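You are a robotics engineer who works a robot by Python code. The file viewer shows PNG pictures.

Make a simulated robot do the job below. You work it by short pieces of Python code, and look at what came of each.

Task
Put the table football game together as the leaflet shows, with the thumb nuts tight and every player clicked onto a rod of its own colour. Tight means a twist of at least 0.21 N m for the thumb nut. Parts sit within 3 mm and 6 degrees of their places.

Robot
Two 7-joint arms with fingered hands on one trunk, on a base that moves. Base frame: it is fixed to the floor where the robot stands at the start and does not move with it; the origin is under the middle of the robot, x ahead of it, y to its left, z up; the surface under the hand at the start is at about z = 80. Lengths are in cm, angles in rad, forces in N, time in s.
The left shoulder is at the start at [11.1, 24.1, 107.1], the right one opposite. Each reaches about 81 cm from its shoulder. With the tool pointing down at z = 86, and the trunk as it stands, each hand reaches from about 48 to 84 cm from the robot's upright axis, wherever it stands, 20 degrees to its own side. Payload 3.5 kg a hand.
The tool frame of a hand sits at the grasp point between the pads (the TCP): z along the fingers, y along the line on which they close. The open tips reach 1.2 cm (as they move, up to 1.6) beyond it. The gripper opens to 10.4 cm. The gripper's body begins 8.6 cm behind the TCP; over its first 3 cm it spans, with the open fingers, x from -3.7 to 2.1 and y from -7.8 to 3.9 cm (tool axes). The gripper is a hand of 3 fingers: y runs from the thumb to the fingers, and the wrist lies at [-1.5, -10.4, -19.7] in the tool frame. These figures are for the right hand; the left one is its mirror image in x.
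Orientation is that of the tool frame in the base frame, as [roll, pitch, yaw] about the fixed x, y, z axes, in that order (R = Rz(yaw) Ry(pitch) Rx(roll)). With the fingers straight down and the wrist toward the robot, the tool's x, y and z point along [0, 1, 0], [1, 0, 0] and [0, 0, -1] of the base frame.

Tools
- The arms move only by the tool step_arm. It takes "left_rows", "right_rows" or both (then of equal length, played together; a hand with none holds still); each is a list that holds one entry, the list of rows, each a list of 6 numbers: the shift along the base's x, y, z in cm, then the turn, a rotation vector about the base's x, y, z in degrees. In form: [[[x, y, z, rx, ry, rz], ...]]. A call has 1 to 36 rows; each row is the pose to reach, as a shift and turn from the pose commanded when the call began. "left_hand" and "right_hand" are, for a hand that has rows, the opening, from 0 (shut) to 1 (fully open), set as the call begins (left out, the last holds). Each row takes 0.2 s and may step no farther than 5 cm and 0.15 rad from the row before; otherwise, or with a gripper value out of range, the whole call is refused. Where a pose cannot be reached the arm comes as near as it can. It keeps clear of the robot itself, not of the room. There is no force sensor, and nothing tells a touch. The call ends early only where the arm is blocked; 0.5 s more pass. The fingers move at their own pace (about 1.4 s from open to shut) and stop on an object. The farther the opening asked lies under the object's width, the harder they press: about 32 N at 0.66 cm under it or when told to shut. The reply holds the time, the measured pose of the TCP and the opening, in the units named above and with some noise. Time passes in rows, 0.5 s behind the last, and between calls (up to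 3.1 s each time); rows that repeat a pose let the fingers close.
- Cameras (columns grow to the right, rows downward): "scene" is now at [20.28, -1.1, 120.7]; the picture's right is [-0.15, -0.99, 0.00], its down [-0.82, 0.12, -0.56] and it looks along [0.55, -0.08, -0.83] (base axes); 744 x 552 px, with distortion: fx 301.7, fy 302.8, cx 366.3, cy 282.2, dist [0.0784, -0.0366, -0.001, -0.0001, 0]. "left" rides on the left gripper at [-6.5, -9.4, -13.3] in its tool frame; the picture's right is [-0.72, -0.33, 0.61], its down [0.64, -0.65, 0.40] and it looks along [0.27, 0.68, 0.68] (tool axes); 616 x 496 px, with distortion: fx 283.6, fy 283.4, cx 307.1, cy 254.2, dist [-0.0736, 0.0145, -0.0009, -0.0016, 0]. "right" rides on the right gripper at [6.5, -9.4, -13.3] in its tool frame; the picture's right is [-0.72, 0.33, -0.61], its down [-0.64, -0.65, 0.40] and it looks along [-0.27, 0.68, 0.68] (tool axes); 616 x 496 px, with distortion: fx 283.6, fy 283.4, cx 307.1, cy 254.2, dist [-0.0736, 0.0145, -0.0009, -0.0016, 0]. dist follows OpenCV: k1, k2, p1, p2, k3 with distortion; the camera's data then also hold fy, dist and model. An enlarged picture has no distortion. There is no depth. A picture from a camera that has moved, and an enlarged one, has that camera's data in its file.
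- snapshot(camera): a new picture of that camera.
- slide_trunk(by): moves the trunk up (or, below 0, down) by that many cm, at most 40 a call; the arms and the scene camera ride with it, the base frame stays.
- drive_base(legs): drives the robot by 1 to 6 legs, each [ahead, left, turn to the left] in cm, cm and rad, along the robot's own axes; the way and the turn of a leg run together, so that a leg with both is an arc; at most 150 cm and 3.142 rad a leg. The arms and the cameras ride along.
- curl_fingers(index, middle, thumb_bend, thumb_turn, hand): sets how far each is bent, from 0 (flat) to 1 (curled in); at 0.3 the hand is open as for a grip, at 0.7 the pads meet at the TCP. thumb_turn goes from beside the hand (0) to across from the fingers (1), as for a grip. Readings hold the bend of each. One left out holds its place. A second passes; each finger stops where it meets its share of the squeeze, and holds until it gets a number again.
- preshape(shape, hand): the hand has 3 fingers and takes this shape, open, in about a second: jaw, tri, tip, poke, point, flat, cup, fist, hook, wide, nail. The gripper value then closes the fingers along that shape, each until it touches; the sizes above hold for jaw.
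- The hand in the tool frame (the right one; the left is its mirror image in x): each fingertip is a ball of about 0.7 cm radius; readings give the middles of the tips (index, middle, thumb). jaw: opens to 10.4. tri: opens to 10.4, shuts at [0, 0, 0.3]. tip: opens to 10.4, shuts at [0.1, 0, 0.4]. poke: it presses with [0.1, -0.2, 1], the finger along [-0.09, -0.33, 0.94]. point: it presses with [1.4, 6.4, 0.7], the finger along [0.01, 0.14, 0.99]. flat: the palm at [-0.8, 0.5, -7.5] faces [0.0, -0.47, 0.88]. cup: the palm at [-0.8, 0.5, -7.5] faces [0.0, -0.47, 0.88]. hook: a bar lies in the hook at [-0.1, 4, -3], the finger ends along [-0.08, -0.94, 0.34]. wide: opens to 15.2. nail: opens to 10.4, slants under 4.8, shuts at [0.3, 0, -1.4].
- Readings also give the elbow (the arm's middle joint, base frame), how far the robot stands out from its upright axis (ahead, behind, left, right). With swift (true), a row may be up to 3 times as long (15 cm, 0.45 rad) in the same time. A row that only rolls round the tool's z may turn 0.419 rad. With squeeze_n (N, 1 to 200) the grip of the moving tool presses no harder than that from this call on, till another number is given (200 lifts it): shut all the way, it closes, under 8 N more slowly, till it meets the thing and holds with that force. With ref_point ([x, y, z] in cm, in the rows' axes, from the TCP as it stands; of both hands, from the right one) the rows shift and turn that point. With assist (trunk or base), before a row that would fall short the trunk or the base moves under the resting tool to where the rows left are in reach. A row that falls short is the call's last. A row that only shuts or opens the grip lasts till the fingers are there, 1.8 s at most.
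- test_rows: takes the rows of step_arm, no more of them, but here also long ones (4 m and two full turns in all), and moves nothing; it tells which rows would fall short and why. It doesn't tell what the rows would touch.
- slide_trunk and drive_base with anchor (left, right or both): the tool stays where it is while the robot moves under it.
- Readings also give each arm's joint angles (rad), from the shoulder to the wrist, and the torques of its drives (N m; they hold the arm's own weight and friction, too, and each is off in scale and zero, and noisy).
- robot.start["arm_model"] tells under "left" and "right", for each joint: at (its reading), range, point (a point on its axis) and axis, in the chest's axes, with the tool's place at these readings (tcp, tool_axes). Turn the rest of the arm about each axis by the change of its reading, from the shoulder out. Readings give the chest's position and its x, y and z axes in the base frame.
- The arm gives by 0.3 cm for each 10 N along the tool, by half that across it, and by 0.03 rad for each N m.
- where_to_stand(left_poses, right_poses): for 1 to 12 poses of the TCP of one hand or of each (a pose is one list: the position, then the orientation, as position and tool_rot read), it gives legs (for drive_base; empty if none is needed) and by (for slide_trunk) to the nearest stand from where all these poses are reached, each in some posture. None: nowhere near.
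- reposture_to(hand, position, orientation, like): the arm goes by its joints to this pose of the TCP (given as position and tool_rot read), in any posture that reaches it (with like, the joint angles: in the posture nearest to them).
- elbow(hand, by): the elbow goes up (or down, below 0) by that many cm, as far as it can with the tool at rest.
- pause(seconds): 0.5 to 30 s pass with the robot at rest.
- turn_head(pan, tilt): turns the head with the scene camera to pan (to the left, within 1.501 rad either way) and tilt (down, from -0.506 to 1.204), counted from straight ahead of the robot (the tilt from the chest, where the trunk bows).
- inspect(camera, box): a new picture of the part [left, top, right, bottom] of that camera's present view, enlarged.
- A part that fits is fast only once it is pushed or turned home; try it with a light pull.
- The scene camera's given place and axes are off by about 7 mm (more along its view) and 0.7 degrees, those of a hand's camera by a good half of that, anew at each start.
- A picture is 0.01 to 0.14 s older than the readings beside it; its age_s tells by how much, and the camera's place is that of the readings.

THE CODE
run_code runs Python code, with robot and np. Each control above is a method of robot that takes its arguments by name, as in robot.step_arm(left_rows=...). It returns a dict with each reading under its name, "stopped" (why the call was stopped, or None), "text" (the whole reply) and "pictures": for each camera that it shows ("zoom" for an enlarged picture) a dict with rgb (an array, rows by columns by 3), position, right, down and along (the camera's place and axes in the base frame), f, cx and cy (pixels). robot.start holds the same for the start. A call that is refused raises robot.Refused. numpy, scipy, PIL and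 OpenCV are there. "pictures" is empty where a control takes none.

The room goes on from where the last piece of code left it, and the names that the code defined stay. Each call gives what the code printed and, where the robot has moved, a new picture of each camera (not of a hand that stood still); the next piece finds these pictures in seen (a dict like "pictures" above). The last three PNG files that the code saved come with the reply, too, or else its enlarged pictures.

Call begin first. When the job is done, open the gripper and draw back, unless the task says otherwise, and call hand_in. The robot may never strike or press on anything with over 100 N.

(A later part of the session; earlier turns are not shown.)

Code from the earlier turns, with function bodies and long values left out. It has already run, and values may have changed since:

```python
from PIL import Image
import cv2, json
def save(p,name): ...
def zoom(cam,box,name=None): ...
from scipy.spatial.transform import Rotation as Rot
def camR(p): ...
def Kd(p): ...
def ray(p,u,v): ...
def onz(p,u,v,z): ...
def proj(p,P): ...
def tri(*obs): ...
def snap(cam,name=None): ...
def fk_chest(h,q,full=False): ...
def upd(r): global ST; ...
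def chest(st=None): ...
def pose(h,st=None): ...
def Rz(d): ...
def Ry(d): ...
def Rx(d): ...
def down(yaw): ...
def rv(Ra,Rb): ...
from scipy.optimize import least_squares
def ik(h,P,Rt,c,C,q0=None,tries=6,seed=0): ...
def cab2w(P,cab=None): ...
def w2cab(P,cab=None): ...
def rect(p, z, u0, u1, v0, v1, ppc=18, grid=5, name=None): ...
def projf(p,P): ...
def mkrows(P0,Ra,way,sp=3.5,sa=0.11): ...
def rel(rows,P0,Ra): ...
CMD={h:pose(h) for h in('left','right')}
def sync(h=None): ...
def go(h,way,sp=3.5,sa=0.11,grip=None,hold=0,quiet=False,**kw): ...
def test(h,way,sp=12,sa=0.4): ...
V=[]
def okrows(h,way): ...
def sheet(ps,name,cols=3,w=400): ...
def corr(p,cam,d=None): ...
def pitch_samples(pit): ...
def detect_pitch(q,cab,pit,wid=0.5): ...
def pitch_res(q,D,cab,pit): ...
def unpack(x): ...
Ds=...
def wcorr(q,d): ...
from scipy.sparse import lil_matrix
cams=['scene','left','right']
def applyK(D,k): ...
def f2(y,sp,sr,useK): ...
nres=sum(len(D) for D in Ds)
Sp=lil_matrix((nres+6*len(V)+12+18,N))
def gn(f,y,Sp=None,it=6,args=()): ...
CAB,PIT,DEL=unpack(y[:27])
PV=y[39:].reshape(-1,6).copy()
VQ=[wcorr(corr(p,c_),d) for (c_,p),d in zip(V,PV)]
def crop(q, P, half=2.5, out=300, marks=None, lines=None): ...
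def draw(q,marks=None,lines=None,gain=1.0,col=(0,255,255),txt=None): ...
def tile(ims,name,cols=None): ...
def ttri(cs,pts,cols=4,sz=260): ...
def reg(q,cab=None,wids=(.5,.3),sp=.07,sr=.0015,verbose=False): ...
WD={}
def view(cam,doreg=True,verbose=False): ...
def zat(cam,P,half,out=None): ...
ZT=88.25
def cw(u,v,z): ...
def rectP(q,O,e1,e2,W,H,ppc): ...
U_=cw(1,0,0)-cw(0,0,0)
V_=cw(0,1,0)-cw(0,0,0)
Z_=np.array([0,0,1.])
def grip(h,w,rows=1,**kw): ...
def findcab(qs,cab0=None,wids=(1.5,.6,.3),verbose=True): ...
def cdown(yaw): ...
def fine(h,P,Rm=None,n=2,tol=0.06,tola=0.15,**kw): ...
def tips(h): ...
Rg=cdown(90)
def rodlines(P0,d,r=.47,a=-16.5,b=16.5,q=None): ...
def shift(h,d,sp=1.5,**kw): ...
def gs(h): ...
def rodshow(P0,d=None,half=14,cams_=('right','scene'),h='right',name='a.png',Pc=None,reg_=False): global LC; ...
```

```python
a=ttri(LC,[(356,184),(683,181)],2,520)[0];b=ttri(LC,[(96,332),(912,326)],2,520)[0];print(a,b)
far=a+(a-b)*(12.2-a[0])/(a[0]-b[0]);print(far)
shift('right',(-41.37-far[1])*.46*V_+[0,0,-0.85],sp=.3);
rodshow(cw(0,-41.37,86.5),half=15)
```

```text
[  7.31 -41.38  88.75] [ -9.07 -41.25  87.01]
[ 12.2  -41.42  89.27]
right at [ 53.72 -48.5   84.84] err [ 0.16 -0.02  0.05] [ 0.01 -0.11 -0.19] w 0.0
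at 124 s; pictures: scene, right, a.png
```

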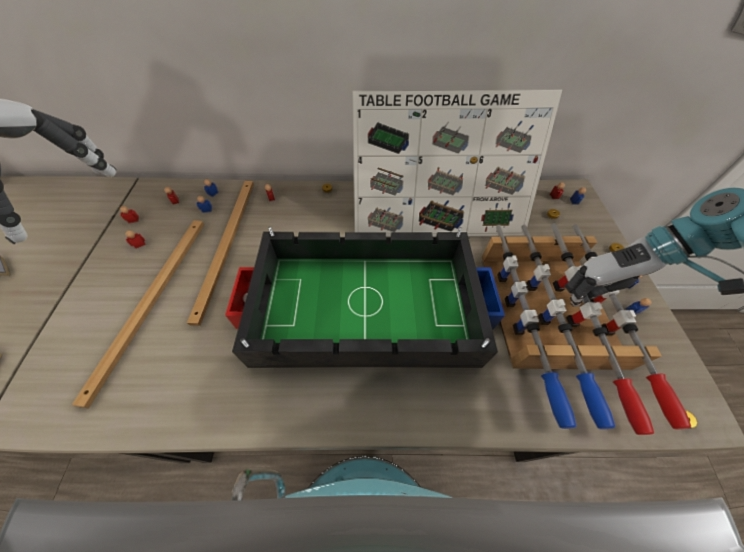

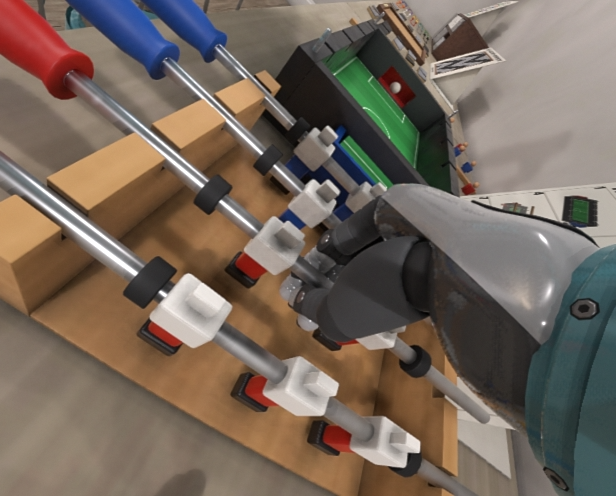

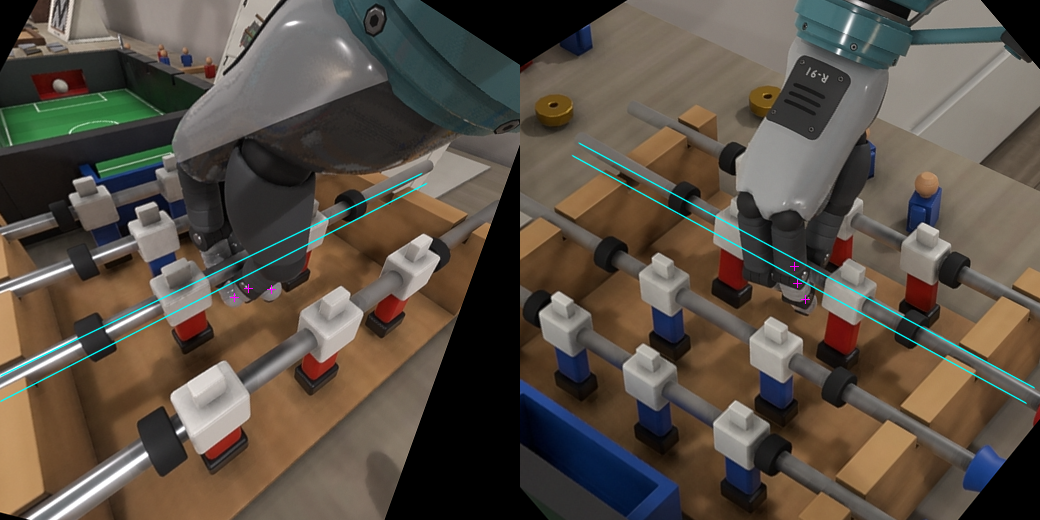

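```python
shift('right',[0,0,-0.3],sp=.3)
grip('right',1.2);shift('right',0.55*V_,grip=2.6/10.4,sp=.2);gs('right')
shift('right',[0,0,7],sp=1.2)
go('right',(cw(-4.9,-41.37,91.5),Rg),grip=3.0/10.4);fine('right',cw(-4.9,-41.37,91.5),Rg)
def box(C,hs,Rm=None):
    Rm=Rz(np.degrees(CAB['th'])) if Rm is None else Rm
    c=lambda a,b,z:np.array(C)+Rm@(np.array([a,b,z])*hs)
    L_=[[c(-1,-1,z),c(1,-1,z),c(1,1,z),c(-1,1,z),c(-1,-1,z)] for z in(-1,1)]
    return L_+[[c(a,b,-1),c(a,b,1)] for a in(-1,1) for b in(-1,1)]
def show(P,half,lines=None,marks=None,cams_=('right','scene'),name='a.png',reg_=False,sz=520,gain=1.0):
    global LC
    ims=[];LC=[]
    for cam in cams_:
        view(cam,reg_);c_=zat(cam,P,half,sz);LC.append(c_);ims.append(draw(c_,marks,lines,gain=gain))
    if name:tile(ims,name)
Ph=cw(-4.9,-41.37,86.5);show(Ph,3.5,box(Ph,[1,.8,1]),tips('right'));gs('right')
```

```text
right at [ 53.54 -48.31  84.5 ] err [-0.02  0.17  0.01] [-0.01 -0.   -0.13] w 0.0
right at [ 53.47 -47.9   84.44] err [ 0.01  0.04 -0.05] [-0.01 -0.   -0.13] w 2.5
right w 2.5 tips [[0.96, 1.91, 0.43], [-0.75, 2.07, 0.42], [0.0, -2.06, 0.29]] tq [10.63, 4.42, 4.6, 0.43, 0.52, -0.18, 0.12]
right at [ 53.35 -48.08  91.54] err [-0.11 -0.14  0.05] [ 0.01 -0.11 -0.13] w 2.5
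right at [ 49.82 -48.34  91.7 ] err [0.09 0.08 0.2 ] [-0.01 -0.12 -0.15] w 2.89
right fine [ -4.9  -41.41  91.62] err [ 0.01 -0.04  0.12] [ 0.03  0.01 -0.03]
right w 2.89 tips [[0.9, 2.19, 0.41], [-0.76, 2.26, 0.39], [0.02, -2.33, 0.34]] tq [9.18, 4.0, 5.54, 0.61, 0.5, -0.2, 0.11]
at 130 s; pictures: scene, right, a.png
```

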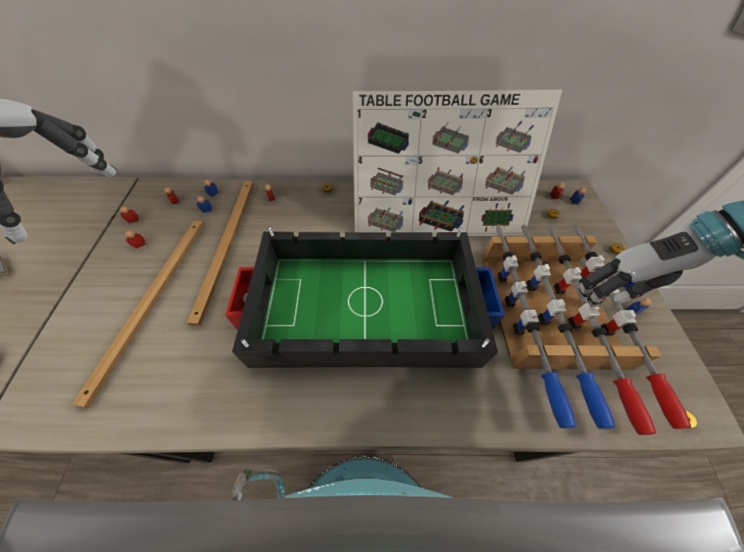

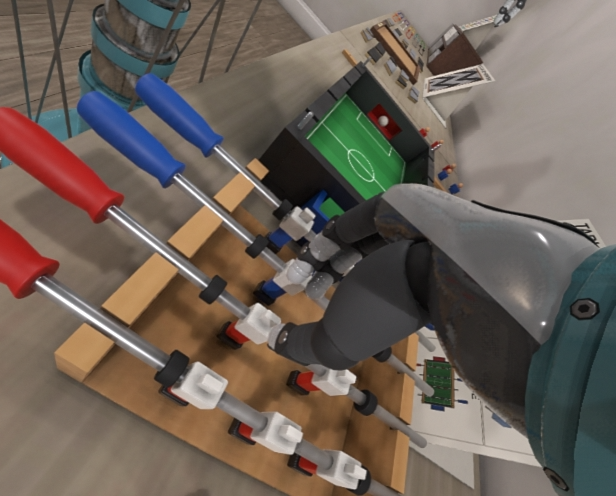

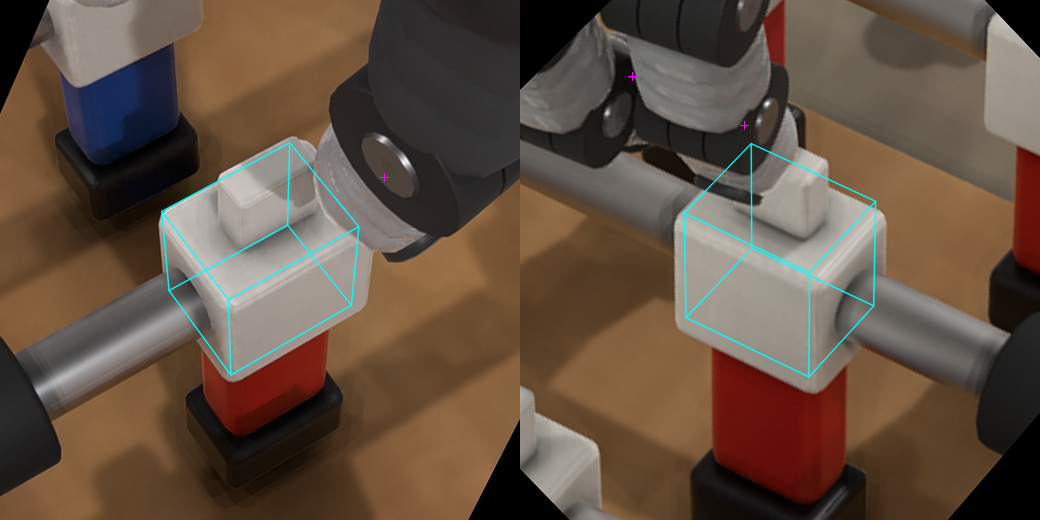

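```python
shift('right',cw(-4.82,-41.37,86.75)-cw(-4.9,-41.37,91.5),sp=1.2);gs('right');print(w2cab(tips('right')))
grip('right',0,squeeze_n=22);gs('right');print(w2cab(tips('right')))
shift('right',[0,0,2.0],sp=.6);gs('right')
rodshow(cw(-.8,-41.37,88.5),half=15,Pc=cw(-4,-41.37,88.5))
```

```text
right at [ 49.72 -48.28  86.89] err [0.03 0.19 0.21] [ 0.11 -0.1  -0.1 ] w 2.89
right w 2.89 tips [[0.9, 2.19, 0.41], [-0.76, 2.26, 0.39], [0.02, -2.33, 0.34]] tq [9.07, 4.17, 5.23, 0.67, 0.44, -0.11, 0.14]
[[ -5.79 -39.04  86.48]
 [ -4.13 -38.96  86.5 ]
 [ -4.9  -43.56  86.55]]
right w 1.23 tips [[0.96, 1.26, 0.45], [-0.89, 1.27, 0.32], [0.04, -1.41, 0.23]] tq [9.08, 3.48, 5.32, 0.36, 0.63, -0.12, 0.06]
[[ -5.86 -40.01  86.43]
 [ -4.01 -40.    86.56]
 [ -4.94 -42.68  86.65]]
right at [ 49.71 -48.4   88.78] err [0.02 0.07 0.1 ] [0.01 0.12 0.24] w 1.21
right w 1.21 tips [[0.96, 1.26, 0.45], [-0.94, 1.32, 0.34], [0.04, -1.41, 0.23]] tq [10.1, 3.8, 5.49, 0.28, 0.63, -0.27, 0.11]
at 134 s; pictures: scene, right, a.png
```

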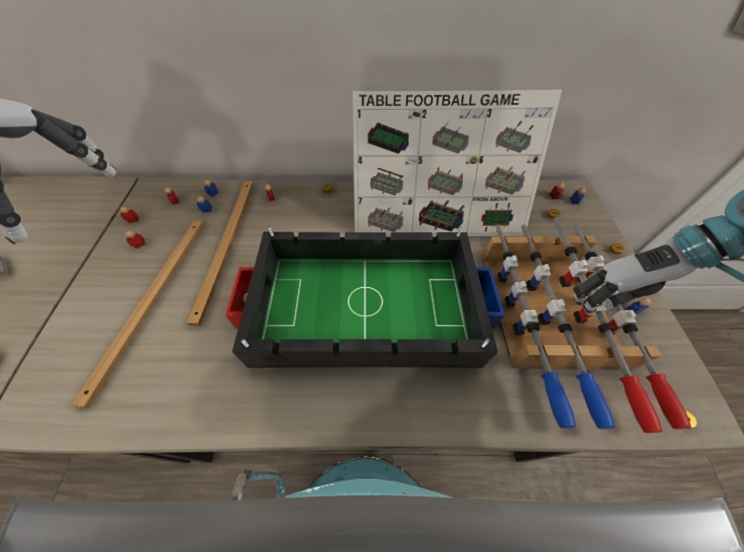

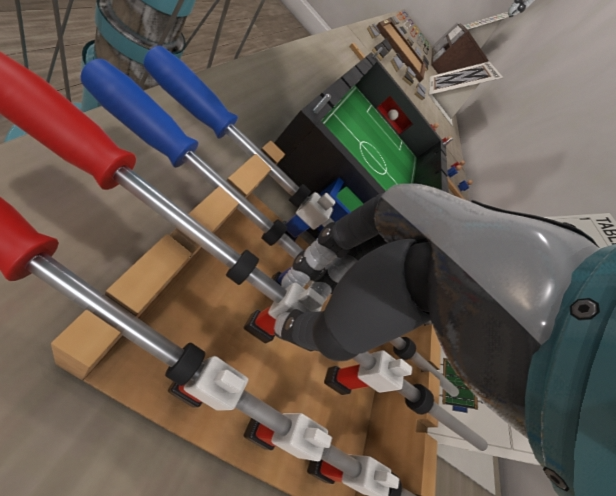

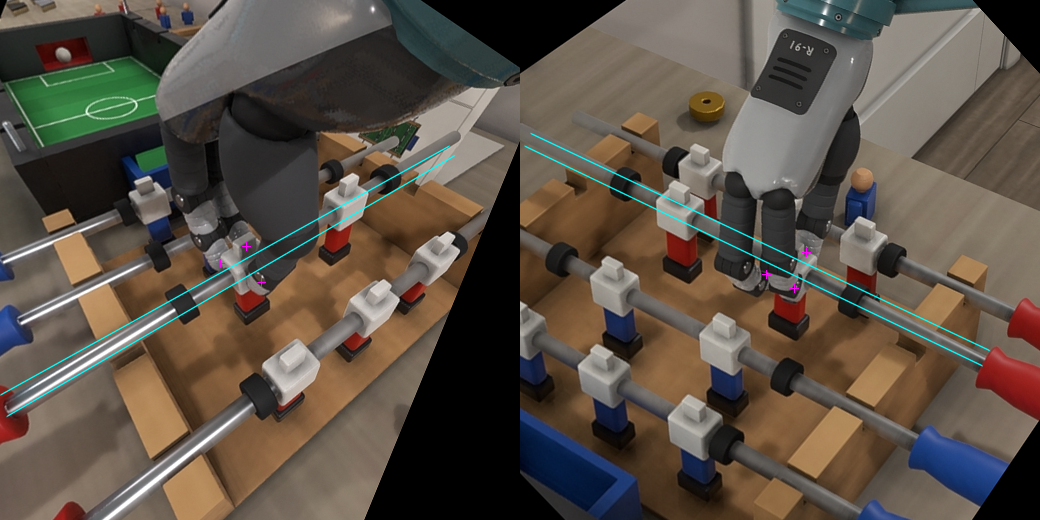

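```python
shift('right',[0,0,10],sp=2)
go('right',[(cw(-4.0,14.95,98.7),Rg)],sp=3);go('right',(cw(-4.0,14.95,90.6),Rg),sp=1.5,hold=1);gs('right')
def slotlines(v): return [[cw(u,v+dv,ZT+dz) for dv,dz in[(-1.5,0),(-.57,0),(-.57,-1.4),(.57,-1.4),(.57,0),(1.5,0)]] for u in(-13.5,-11.26,11.26,13.5)]
def rodcheck(v,z,h='right',cams_=('right','scene')):
    global LC
    ims=[];LC=[]
    for cam in cams_:
        view(cam,True,verbose=True)
        for u in(-10.5,10.5):
            c_=zat(cam,cw(u,v,z-.7),4.2,400);LC.append(c_)
            ims.append(draw(c_,None,rodlines(cw(0,v,z),U_,r=.45,q=c_)+slotlines(v),gain=1.3))
    tile(ims,'a.png',2)
rodcheck(14.95,90.35)
```

```text
right at [ 49.6  -48.31  98.8 ] err [-0.09  0.16  0.12] [-0.13  0.21  0.36] w 1.21
right at [40.49  7.21 98.76] err [-0.03  0.06  0.06] [-0.15  0.32 -0.09] w 1.11
right at [40.47  7.23 90.61] err [-0.05  0.08  0.01] [-0.15  0.32 -0.09] w 1.11
right w 1.11 tips [[0.76, 1.28, 0.32], [-0.96, 1.44, 0.42], [-0.09, -1.44, 0.39]] tq [14.31, -1.74, 6.14, 1.43, 0.2, 0.65, 0.17]
reg right 88 0.009 [-0.02  0.06  0.14] [ 0.07 -0.02 -0.01]
reg scene 166 0.053 [ 0.06 -0.01 -0.05] [-0.   -0.03 -0.03]
at 141 s; pictures: scene, right, a.png
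```

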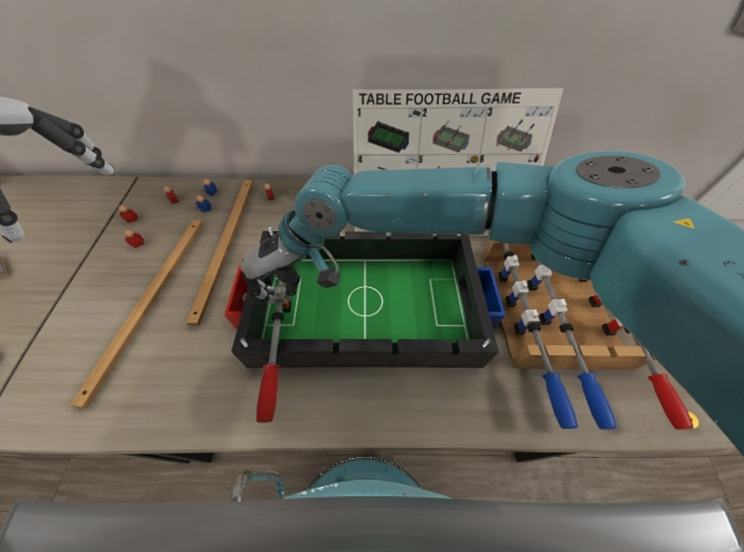

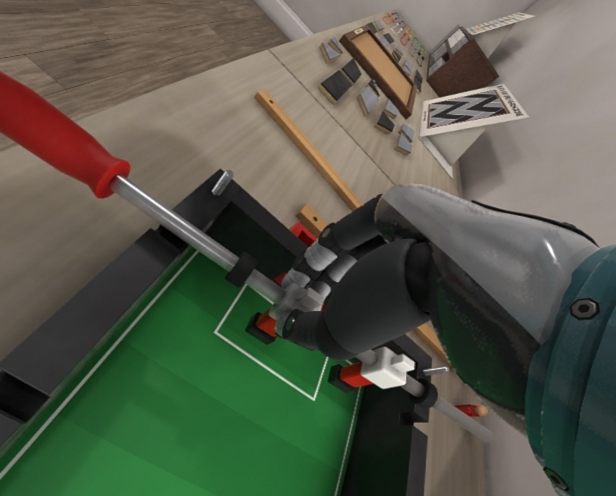

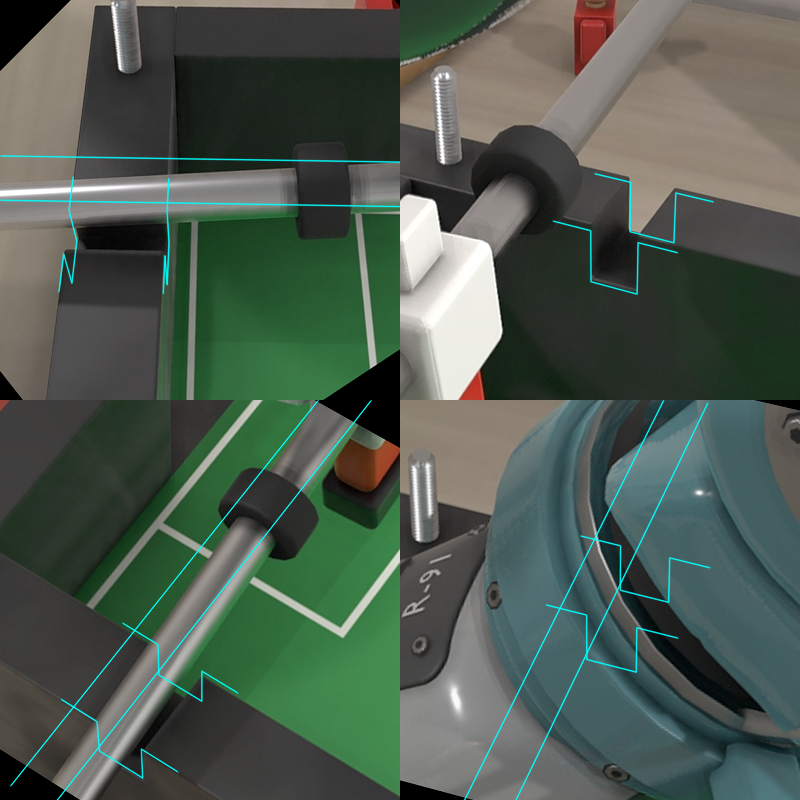

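```python
def fitline(picks,v0,z0,cols=2,sz=400,cs=None):
    cs=cs or LC;rs=[ray(cs[int(v//sz)*cols+int(u//sz)],u%sz,v%sz) for u,v in picks]
    def f(x):
        A=cw(0,x[0],x[1]);d=U_+x[2]*V_+x[3]*Z_;o=[]
        for O,w in rs:
            n=np.cross(d,w);o.append((O-A)@n/np.linalg.norm(n))
        return o
    s_=least_squares(f,[v0,z0,0,0]);x=s_.x
    print('v0 %.2f z0 %.2f dv %.4f dz %.4f'%tuple(x),'res',np.array(s_.fun),'near',x[:2]-12.4*x[2:],'far',x[:2]+12.4*x[2:]);return x
LN=fitline([(0,207),(280,193),(322,190),(527,177),(650,15),(268,512),(77,798),(215,582)],14.95,90)
print(ttri(LC,[(322,190),(268,512)],2,400))
view('left',verbose=True)
c_=zat('left',cw(0,14.95,89),17,700);Image.fromarray(draw(c_,None,rodlines(cw(0,LN[0],LN[1]),U_+LN[2]*V_+LN[3]*Z_,r=.45,q=c_))).save('a.png')
```

```text
v0 15.42 z0 90.37 dv 0.0737 dz 0.0148 res [ 0.01 -0.01  0.   -0.03  0.02 -0.05 -0.02  0.07] near [14.51 90.19] far [16.34 90.55]
(array([-8.03, 14.89, 90.05]), [0.08, 0.08])
reg left 99 0.030 [ 0.02 -0.01  0.05] [-0.09 -0.08 -0.02]
at 141 s; pictures: a.png
```

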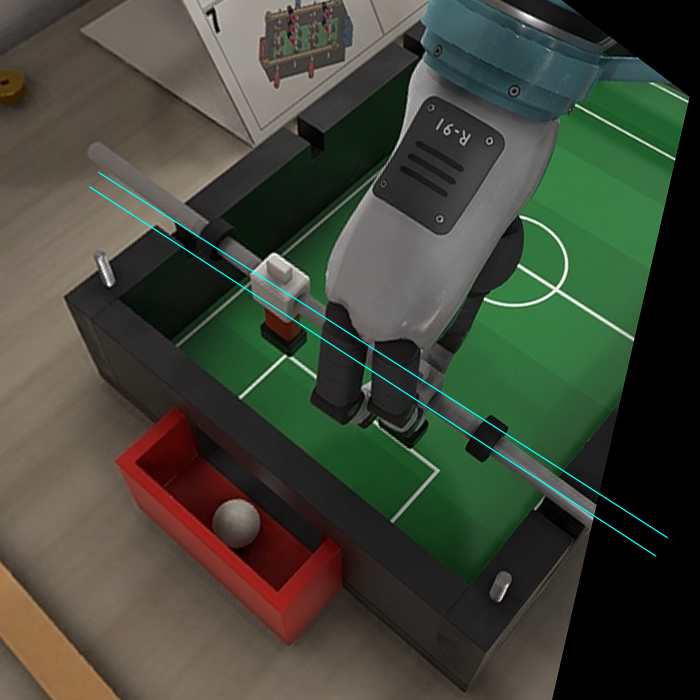

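```python
def fitrays(rs,v0,z0):
    def f(x):
        A=cw(0,x[0],x[1]);d=U_+x[2]*V_+x[3]*Z_;o=[]
        for O,w in rs:
            n=np.cross(d,w);o.append((O-A)@n/np.linalg.norm(n))
        return o
    s_=least_squares(f,[v0,z0,0,0]);x=s_.x
    print('v0 %.2f z0 %.2f dv %.4f dz %.4f'%tuple(x),'res',np.array(s_.fun),'near',x[:2]-12.4*x[2:],'far',x[:2]+12.4*x[2:]);return x
def prays(picks,cols=2,sz=400,cs=None):
    cs=cs or LC;return [ray(cs[int(v//sz)*cols+int(u//sz)],u%sz,v%sz) for u,v in picks]
LN=fitrays(prays([(0,207),(280,193),(322,190),(527,177),(650,15),(268,512),(77,798),(215,582)])+[ray(c_,*p) for p in[(97,151),(216,238),(487,438),(580,503)]],14.95,90)
def alignrod(h,LN,v,z,du=0,sp=.5):
    d=U_+LN[2]*V_+LN[3]*Z_;d/=np.linalg.norm(d);ax=np.cross(d,U_);Rc=Rot.from_rotvec(ax/np.linalg.norm(ax)*np.arcsin(np.linalg.norm(ax))).as_matrix()
    A=cw(0,LN[0],LN[1]);B=cw(du,v,z);P0,Ra=CMD[h]
    return go(h,(B+Rc@(P0-A),Rc@Ra),sp=sp,sa=.02)
alignrod('right',LN,14.95,89.3)
def rodcheck(v,z,cams_=('right','scene','left'),sz=330):
    global LC
    ims=[];LC=[]
    for cam in cams_: view(cam,True)
    for u in(-10.5,10.5):
        for cam in cams_:
            try: c_=zat(cam,cw(u,v,z-.3),4.2,sz)
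            except Exception as e: c_=crop(WD[cam][1],cw(u,v,z-.3),4.2,sz)
            LC.append(c_)
            ims.append(draw(c_,None,rodlines(cw(0,v,z),U_,r=.45,q=c_)+slotlines(v),gain=1.3))
    tile(ims,'a.png',len(cams_))
rodcheck(14.95,89.3)
```

```text
v0 15.17 z0 90.71 dv 0.0396 dz 0.0713 res [ 0.07  0.03  0.04 -0.02  0.   -0.04 -0.15  0.04 -0.01 -0.    0.09 -0.01] near [14.68 89.83] far [15.67 91.6 ]
right at [40.4   7.26 89.62] err [-0.13  0.18  0.15] [-0.16 -0.15  0.18] w 1.12
at 143 s; pictures: scene, right, a.png
```

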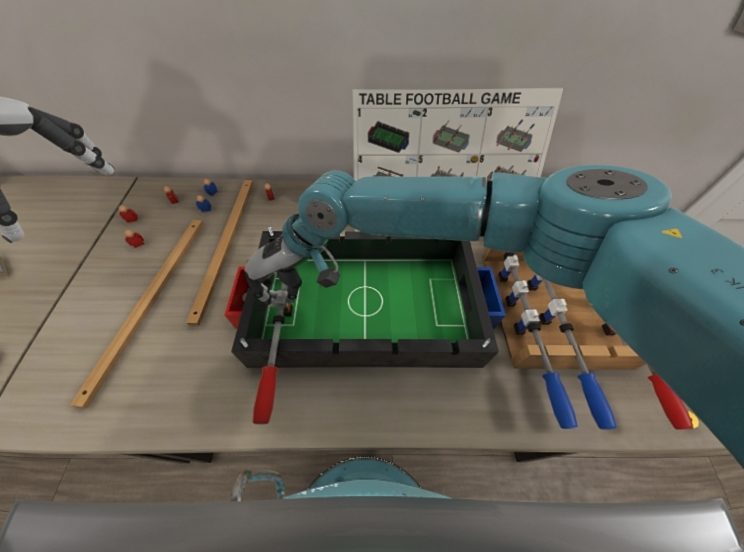

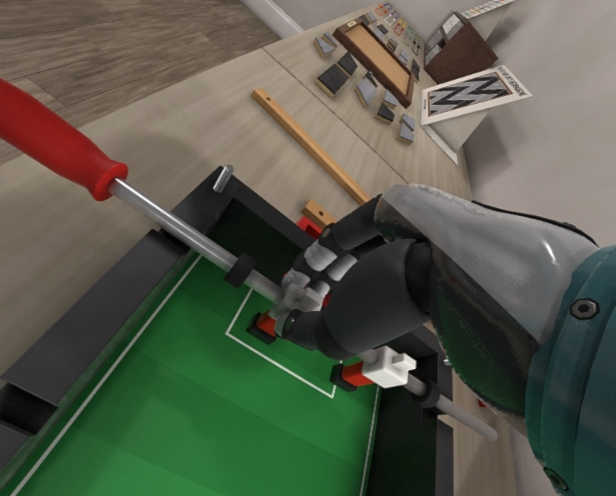

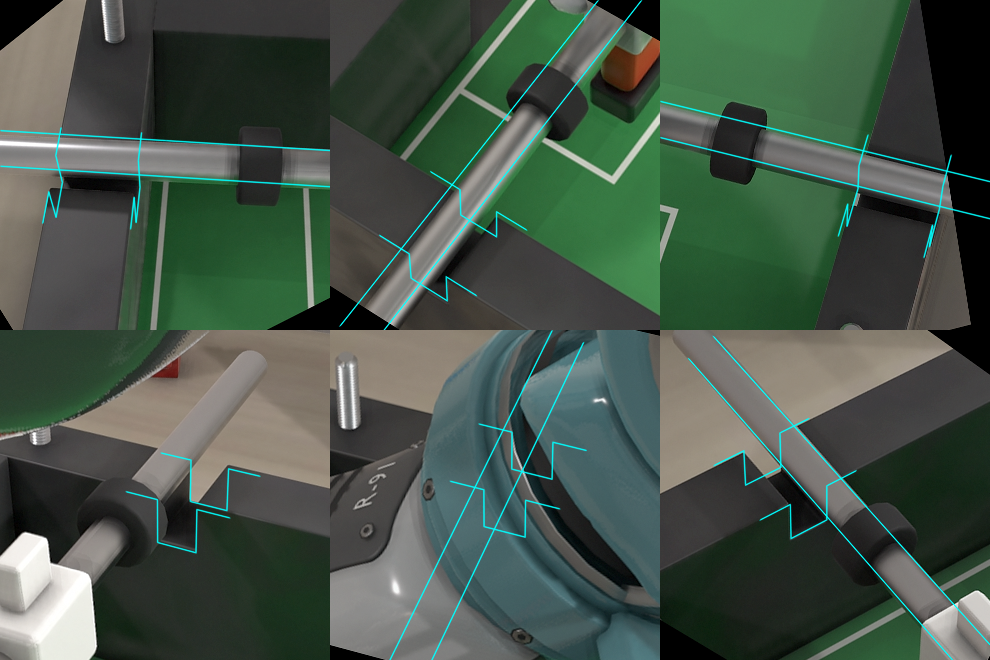

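```python
for cam,bx in[('scene',[330,270,400,330]),('scene',[400,330,500,400]),('right',[180,320,280,400]),('left',[480,130,580,210])]:
    b=snap(cam);z=zoom(cam,bx);H,W=z['rgb'].shape[:2]
    xx,yy=np.meshgrid(np.arange(W),np.arange(H));w=np.c_[(xx.ravel()-z['cx'])/z['f'],(yy.ravel()-z['cy'])/z['f'],np.ones(xx.size)]@camR(z).T
    uv=projf(b,w+b['position']).astype(np.float32).reshape(H,W,2)
    g1=cv2.remap(cv2.cvtColor(b['rgb'],cv2.COLOR_RGB2GRAY),uv[...,0],uv[...,1],cv2.INTER_CUBIC).astype(np.float32)
    k=z['f']/b['f'];g2=cv2.GaussianBlur(cv2.cvtColor(z['rgb'],cv2.COLOR_RGB2GRAY).astype(np.float32),(0,0),k*.6)
    cc,M=cv2.findTransformECC(g1,g2,np.eye(2,3,dtype=np.float32),cv2.MOTION_TRANSLATION)
    print(cam,k,cc,M[:,2],M[:,2]/k)
```

```text
scene 9.244945309910507 0.9834323698862519 [4.28 4.8 ] [0.46 0.52]
scene 7.563142194232682 0.987916984482269 [3.3  3.63] [0.44 0.48]
right 5.9069111424541605 0.990694181772058 [2.77 1.78] [0.47 0.3 ]
left 5.275035260930888 0.9898163299903212 [2.27 1.91] [0.43 0.36]
at 143 s; pictures: 273_zoom.png, 275_zoom.png, 277_zoom.png
```

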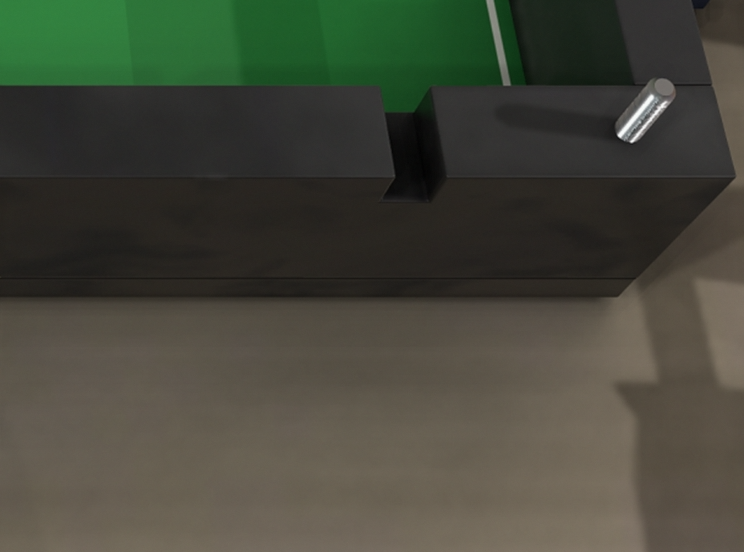

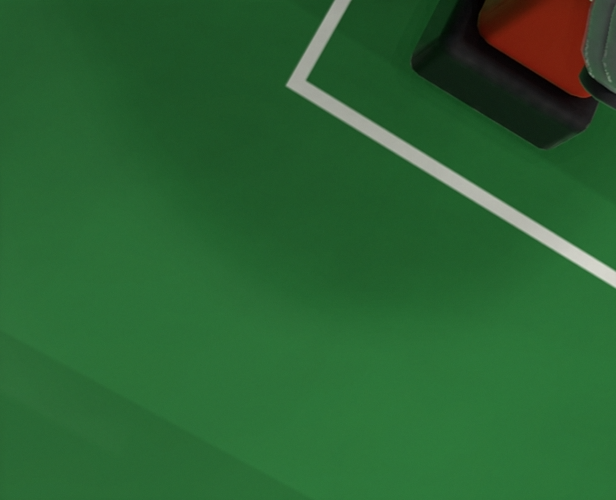

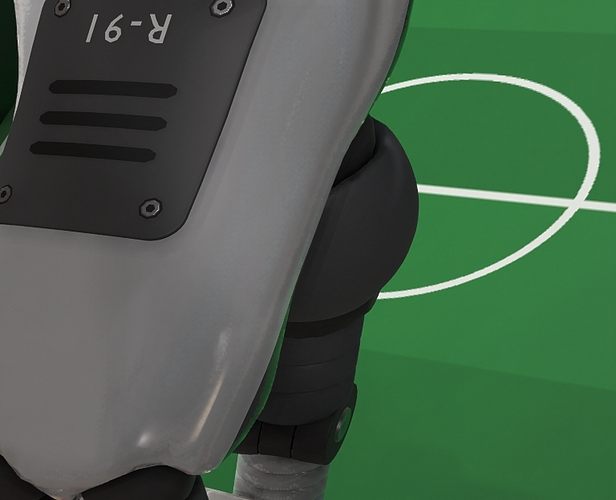

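```python
_corr0=corr
def corr(p,cam,d=None):
    q=_corr0(p,cam,d);q['cx']=p['cx']-.5;q['cy']=p['cy']-.5;return q
for c_ in cams: V.append((c_,snap(c_)))
def calibrate():
    global Ds,nres,Sp,CAB,PIT,DEL,PV,VQ
    x=np.r_[CAB['x'],CAB['y'],CAB['th'],[PIT[k] for k in('z','a','b','r','bv','bu')],DEL['scene'],DEL['left'],DEL['right']]
    Ds=[detect_pitch(corr(p,c_),CAB,PIT,.45) for c_,p in V]
    nres=sum(len(D) for D in Ds);N=39+6*len(V)
    Sp=lil_matrix((nres+6*len(V)+12+18,N));Sp[:,:39]=1;k=0
    for i,D in enumerate(Ds):Sp[k:k+len(D),39+6*i:45+6*i]=1;k+=len(D)
    for i in range(6*len(V)):Sp[k+i,39+i]=1
    offs=np.r_[np.concatenate([np.where(D[:,2]==4,.038*15,0) for D in Ds]),np.zeros(6*len(V)+30)]
    y,J=gn(lambda y:f2(y,.07,.0012,0)-offs,np.r_[x,np.zeros(12+6*len(V))],Sp,5)
    CAB,PIT,DEL=unpack(y[:27]);PV=y[39:].reshape(-1,6).copy();VQ=[wcorr(corr(p,c_),d) for (c_,p),d in zip(V,PV)]
    print({k:round(float(v),3) for k,v in {**CAB,**PIT}.items()})
    for k in DEL:print(k,DEL[k][:3],np.degrees(DEL[k][3:]))
    print('pv sd',PV[:,:3].std(0),np.degrees(PV[:,3:].std(0)))
calibrate()
rodcheck(14.95,89.3)
```

```text
{'x': 47.141, 'y': -6.873, 'th': 0.18, 'z': 81.793, 'a': 19.706, 'b': 10.769, 'r': 3.539, 'bv': 14.226, 'bu': 5.557}
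scene [-0.27 -0.36  0.1 ] [ 0.15  0.24 -0.21]
left [-0.56 -0.07 -0.29] [0.07 0.12 0.08]
right [ 0.06  0.08 -0.22] [-0.35  0.09 -0.13]
pv sd [0.04 0.04 0.05] [0.03 0.03 0.03]
at 143 s; pictures: a.png
```

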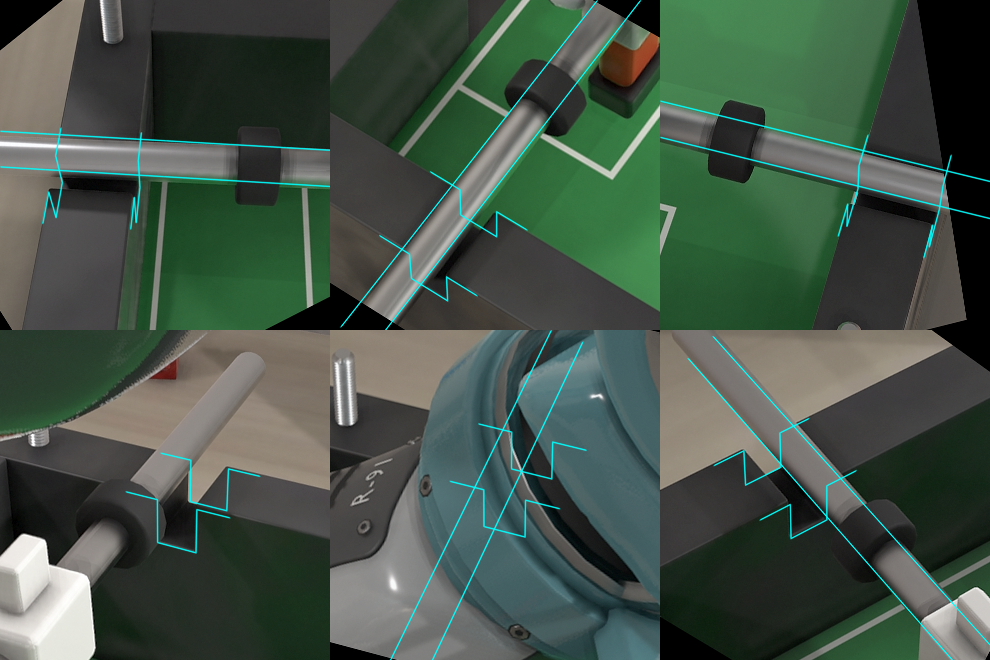

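```python
shift('right',[0,0,-1.95]-0.05*V_,sp=.4);gs('right')
rodcheck(14.95,87.3)
```

```text
right at [40.36  7.2  87.71] err [-0.18  0.17  0.19] [-0.11 -0.14  0.18] w 1.12
right w 1.12 tips [[0.76, 1.28, 0.32], [-0.83, 1.38, 0.33], [-0.09, -1.4, 0.31]] tq [13.16, -2.13, 5.48, 1.07, 0.24, 0.42, 0.04]
at 144 s; pictures: scene, right, a.png
```

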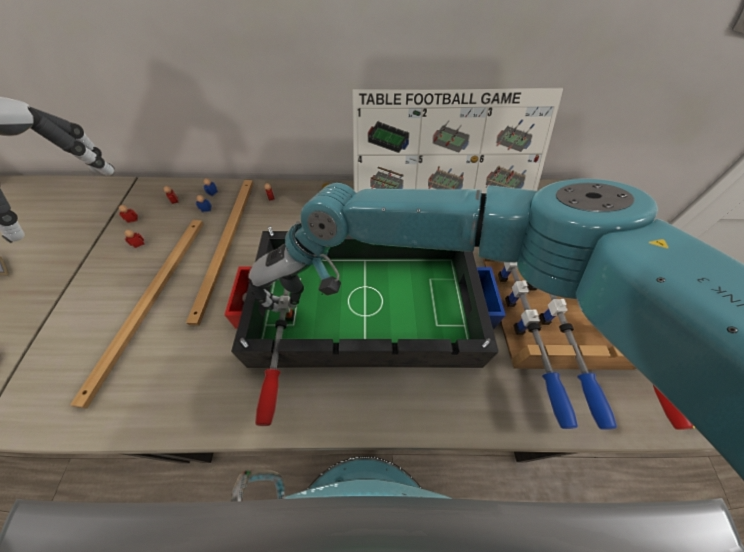

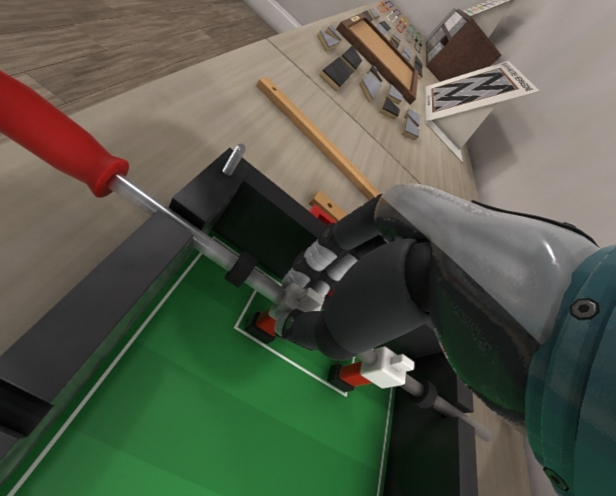

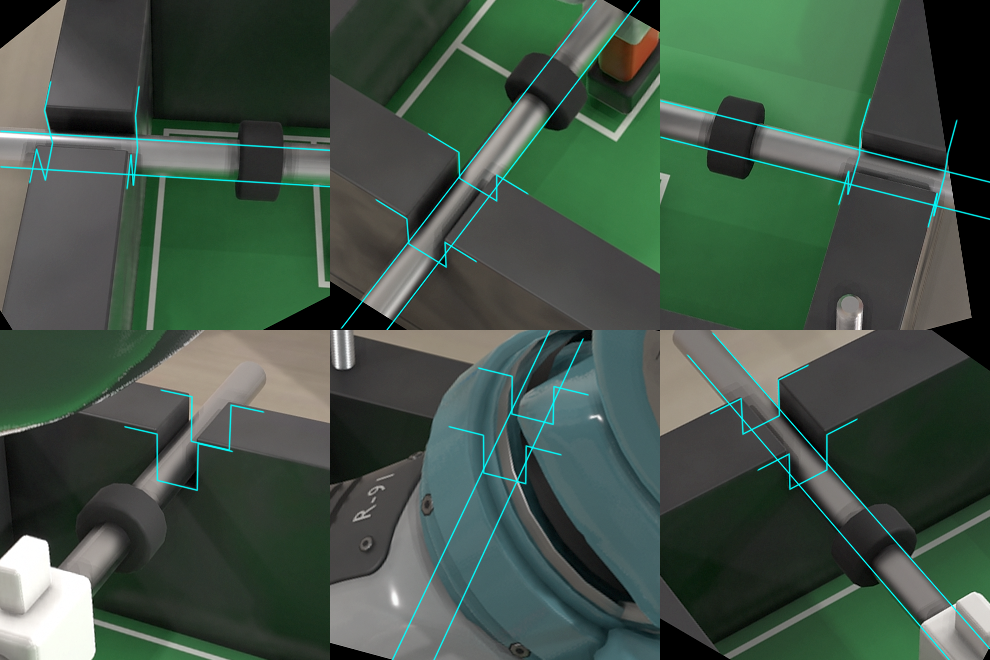

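```python
shift('right',[0,0,-.1]);grip('right',3.0);shift('right',[0,0,3],sp=1);shift('right',[0,0,8],sp=3)
Rg=cdown(90)
way=[(cw(-6.15,-47.0,98),Rg),(cw(-6.15,-47.0,91.5),Rg)]
print(test('right',way+[(cw(-6.15,-47.0,86.7),Rg)]))
go('right',way);fine('right',cw(-6.15,-47,91.5),Rg)
HB=np.array([1.12,.9,1.05])
Ph=cw(-6.2,-47.0,86.45);show(Ph,3.5,box(Ph,HB),tips('right'));gs('right')
```

```text
right at [40.36  7.2  87.69] err [-0.18  0.17  0.27] [-0.11 -0.14  0.18] w 1.09
right at [40.53  7.14 90.41] err [-0.01  0.11 -0.01] [-0.16 -0.15  0.18] w 2.78
right at [40.43  7.1  98.38] err [-0.11  0.07 -0.04] [-0.11 -0.14  0.18] w 2.78
every row is in reach
right fingertips at the last pose, as now bent (base frame): [[48.2, -52.1, 86.4], [49.8, -51.7, 86.4], [49.9, -56.4, 86.5]]
right at [ 49.58 -54.05  91.46] err [ 0.09  0.17 -0.04] [-0.11  0.1  -0.12] w 2.76
right fine [ -6.17 -47.23  91.61] err [ 0.02 -0.22  0.11] [-0.19 -0.09 -0.12]
right w 2.76 tips [[0.94, 2.15, 0.37], [-0.72, 2.27, 0.43], [-0.02, -2.31, 0.21]] tq [8.83, 3.63, 5.21, -0.12, 0.55, -0.27, 0.06]
at 154 s; pictures: scene, right, a.png
```

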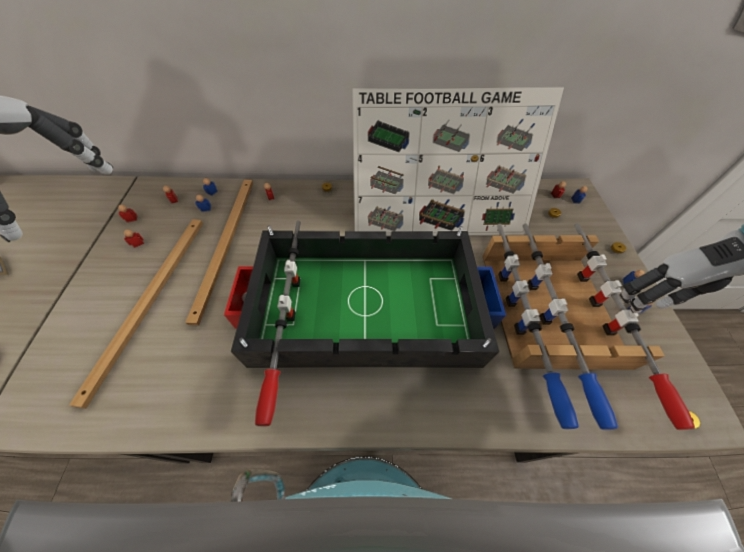

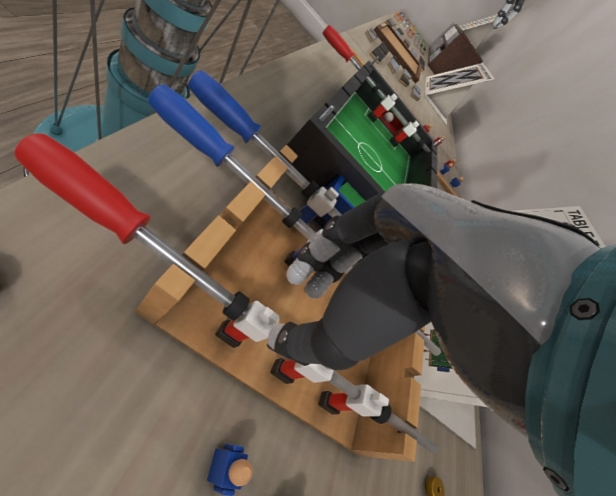

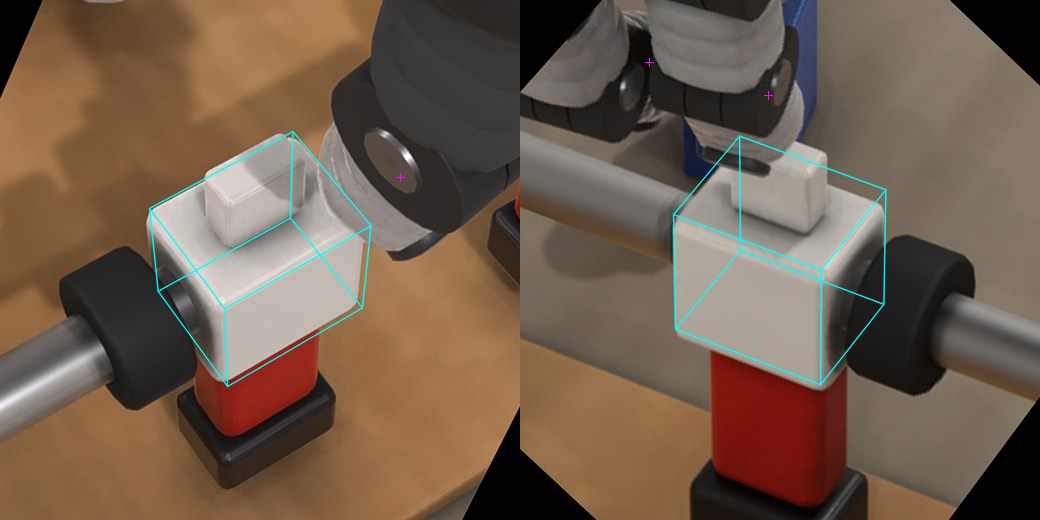

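```python
go('right',(cw(-6.18,-47.0,86.68),Rg),sp=1.2);print(w2cab(tips('right')))
grip('right',0,squeeze_n=22);gs('right')
shift('right',[0,0,2.0],sp=.6);gs('right')
rodshow(cw(0,-47,88.45),half=15,Pc=cw(-4,-47,88.5))
```

```text
right at [ 49.51 -54.15  86.75] err [0.05 0.07 0.07] [-0.07 -0.13 -0.12] w 2.76
[[ -7.05 -44.79  86.37]
 [ -5.39 -44.67  86.32]
 [ -6.1  -49.25  86.54]]
right w 1.41 tips [[0.9, 1.29, 0.41], [-0.98, 1.32, 0.25], [0.06, -1.5, 0.3]] tq [8.7, 4.16, 4.94, -0.49, 0.52, -0.25, 0.05]
right at [ 49.41 -54.19  88.66] err [-0.05  0.03 -0.02] [-0.13 -0.14 -0.17] w 1.16
right w 1.16 tips [[0.76, 1.29, 0.43], [-0.98, 1.32, 0.25], [0.04, -1.42, 0.34]] tq [9.32, 4.2, 5.4, 0.03, 0.66, -0.35, 0.13]
at 157 s; pictures: scene, right, a.png
```

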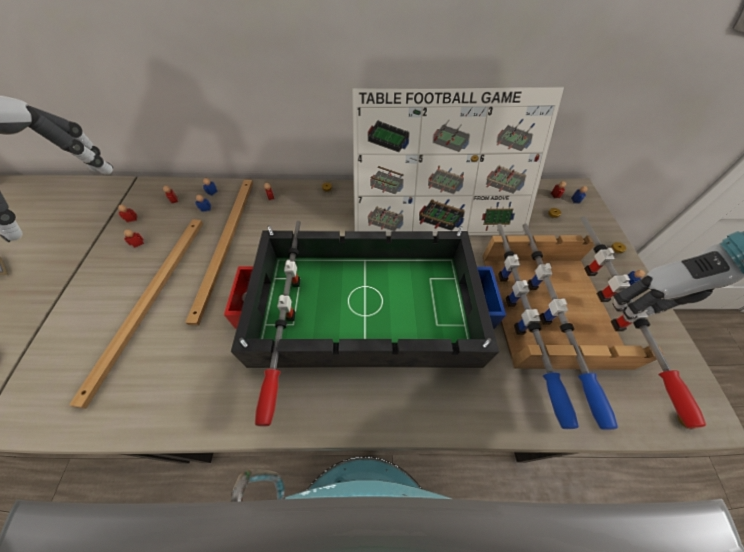

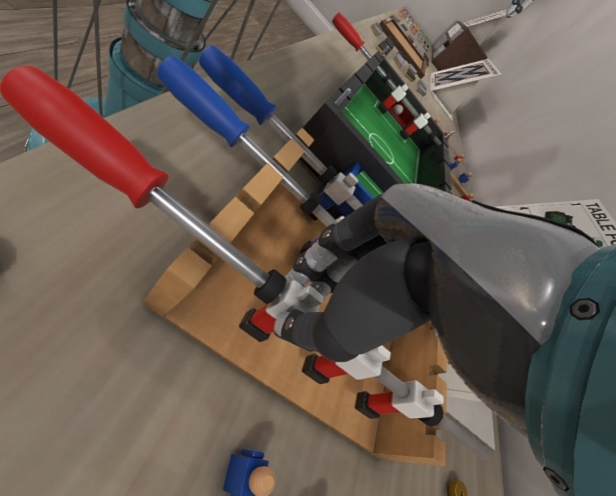

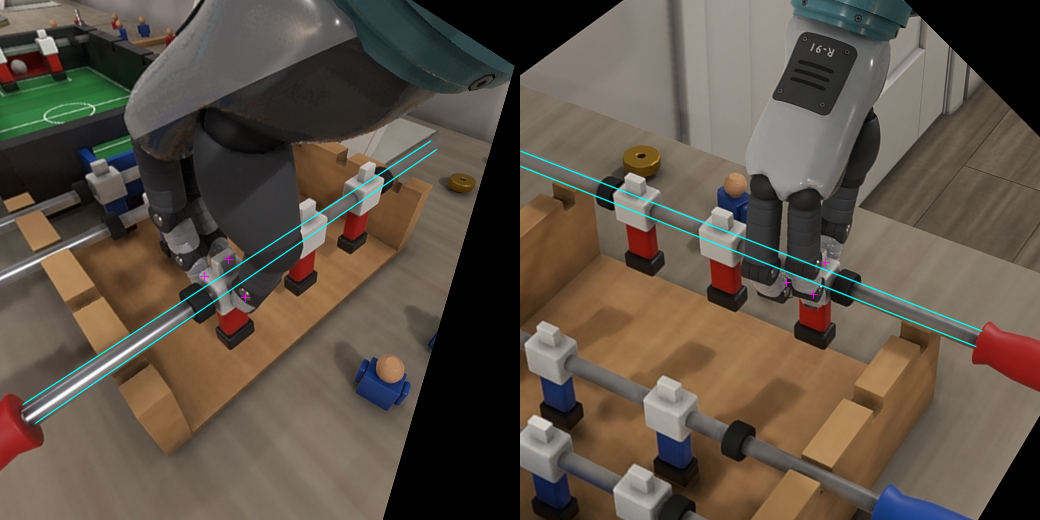

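```python
shift('right',[0,0,9],sp=2)
go('right',[(cw(-6.18,-5,97.7),Rg)],sp=3);go('right',(cw(-6.18,-5,90.2),Rg),sp=1.5,hold=1);gs('right')
w=(cw(-6,24,106),cdown(-50))
if okrows('left',w):go('left',w)
rodcheck(-5,89.95)
```

```text
right at [ 49.67 -54.1   97.73] err [0.21 0.12 0.05] [-0.24 -0.16 -0.17] w 1.16
right at [ 42.09 -12.87  97.82] err [0.14 0.03 0.12] [-0.26 -0.05 -0.17] w 1.13
right at [ 41.85 -12.86  90.13] err [-0.1   0.04 -0.07] [-0.16  0.03 -0.12] w 1.13
right w 1.13 tips [[0.76, 1.29, 0.43], [-1.01, 1.36, 0.36], [-0.06, -1.37, 0.18]] tq [12.94, 0.12, 6.48, 1.36, 0.36, 0.56, 0.06]
left at [ 36.75  15.6  106.07] err [-0.2  -0.07  0.07] [0.13 0.16 0.13] w 10.34
at 165 s; pictures: scene, right, left, a.png
```

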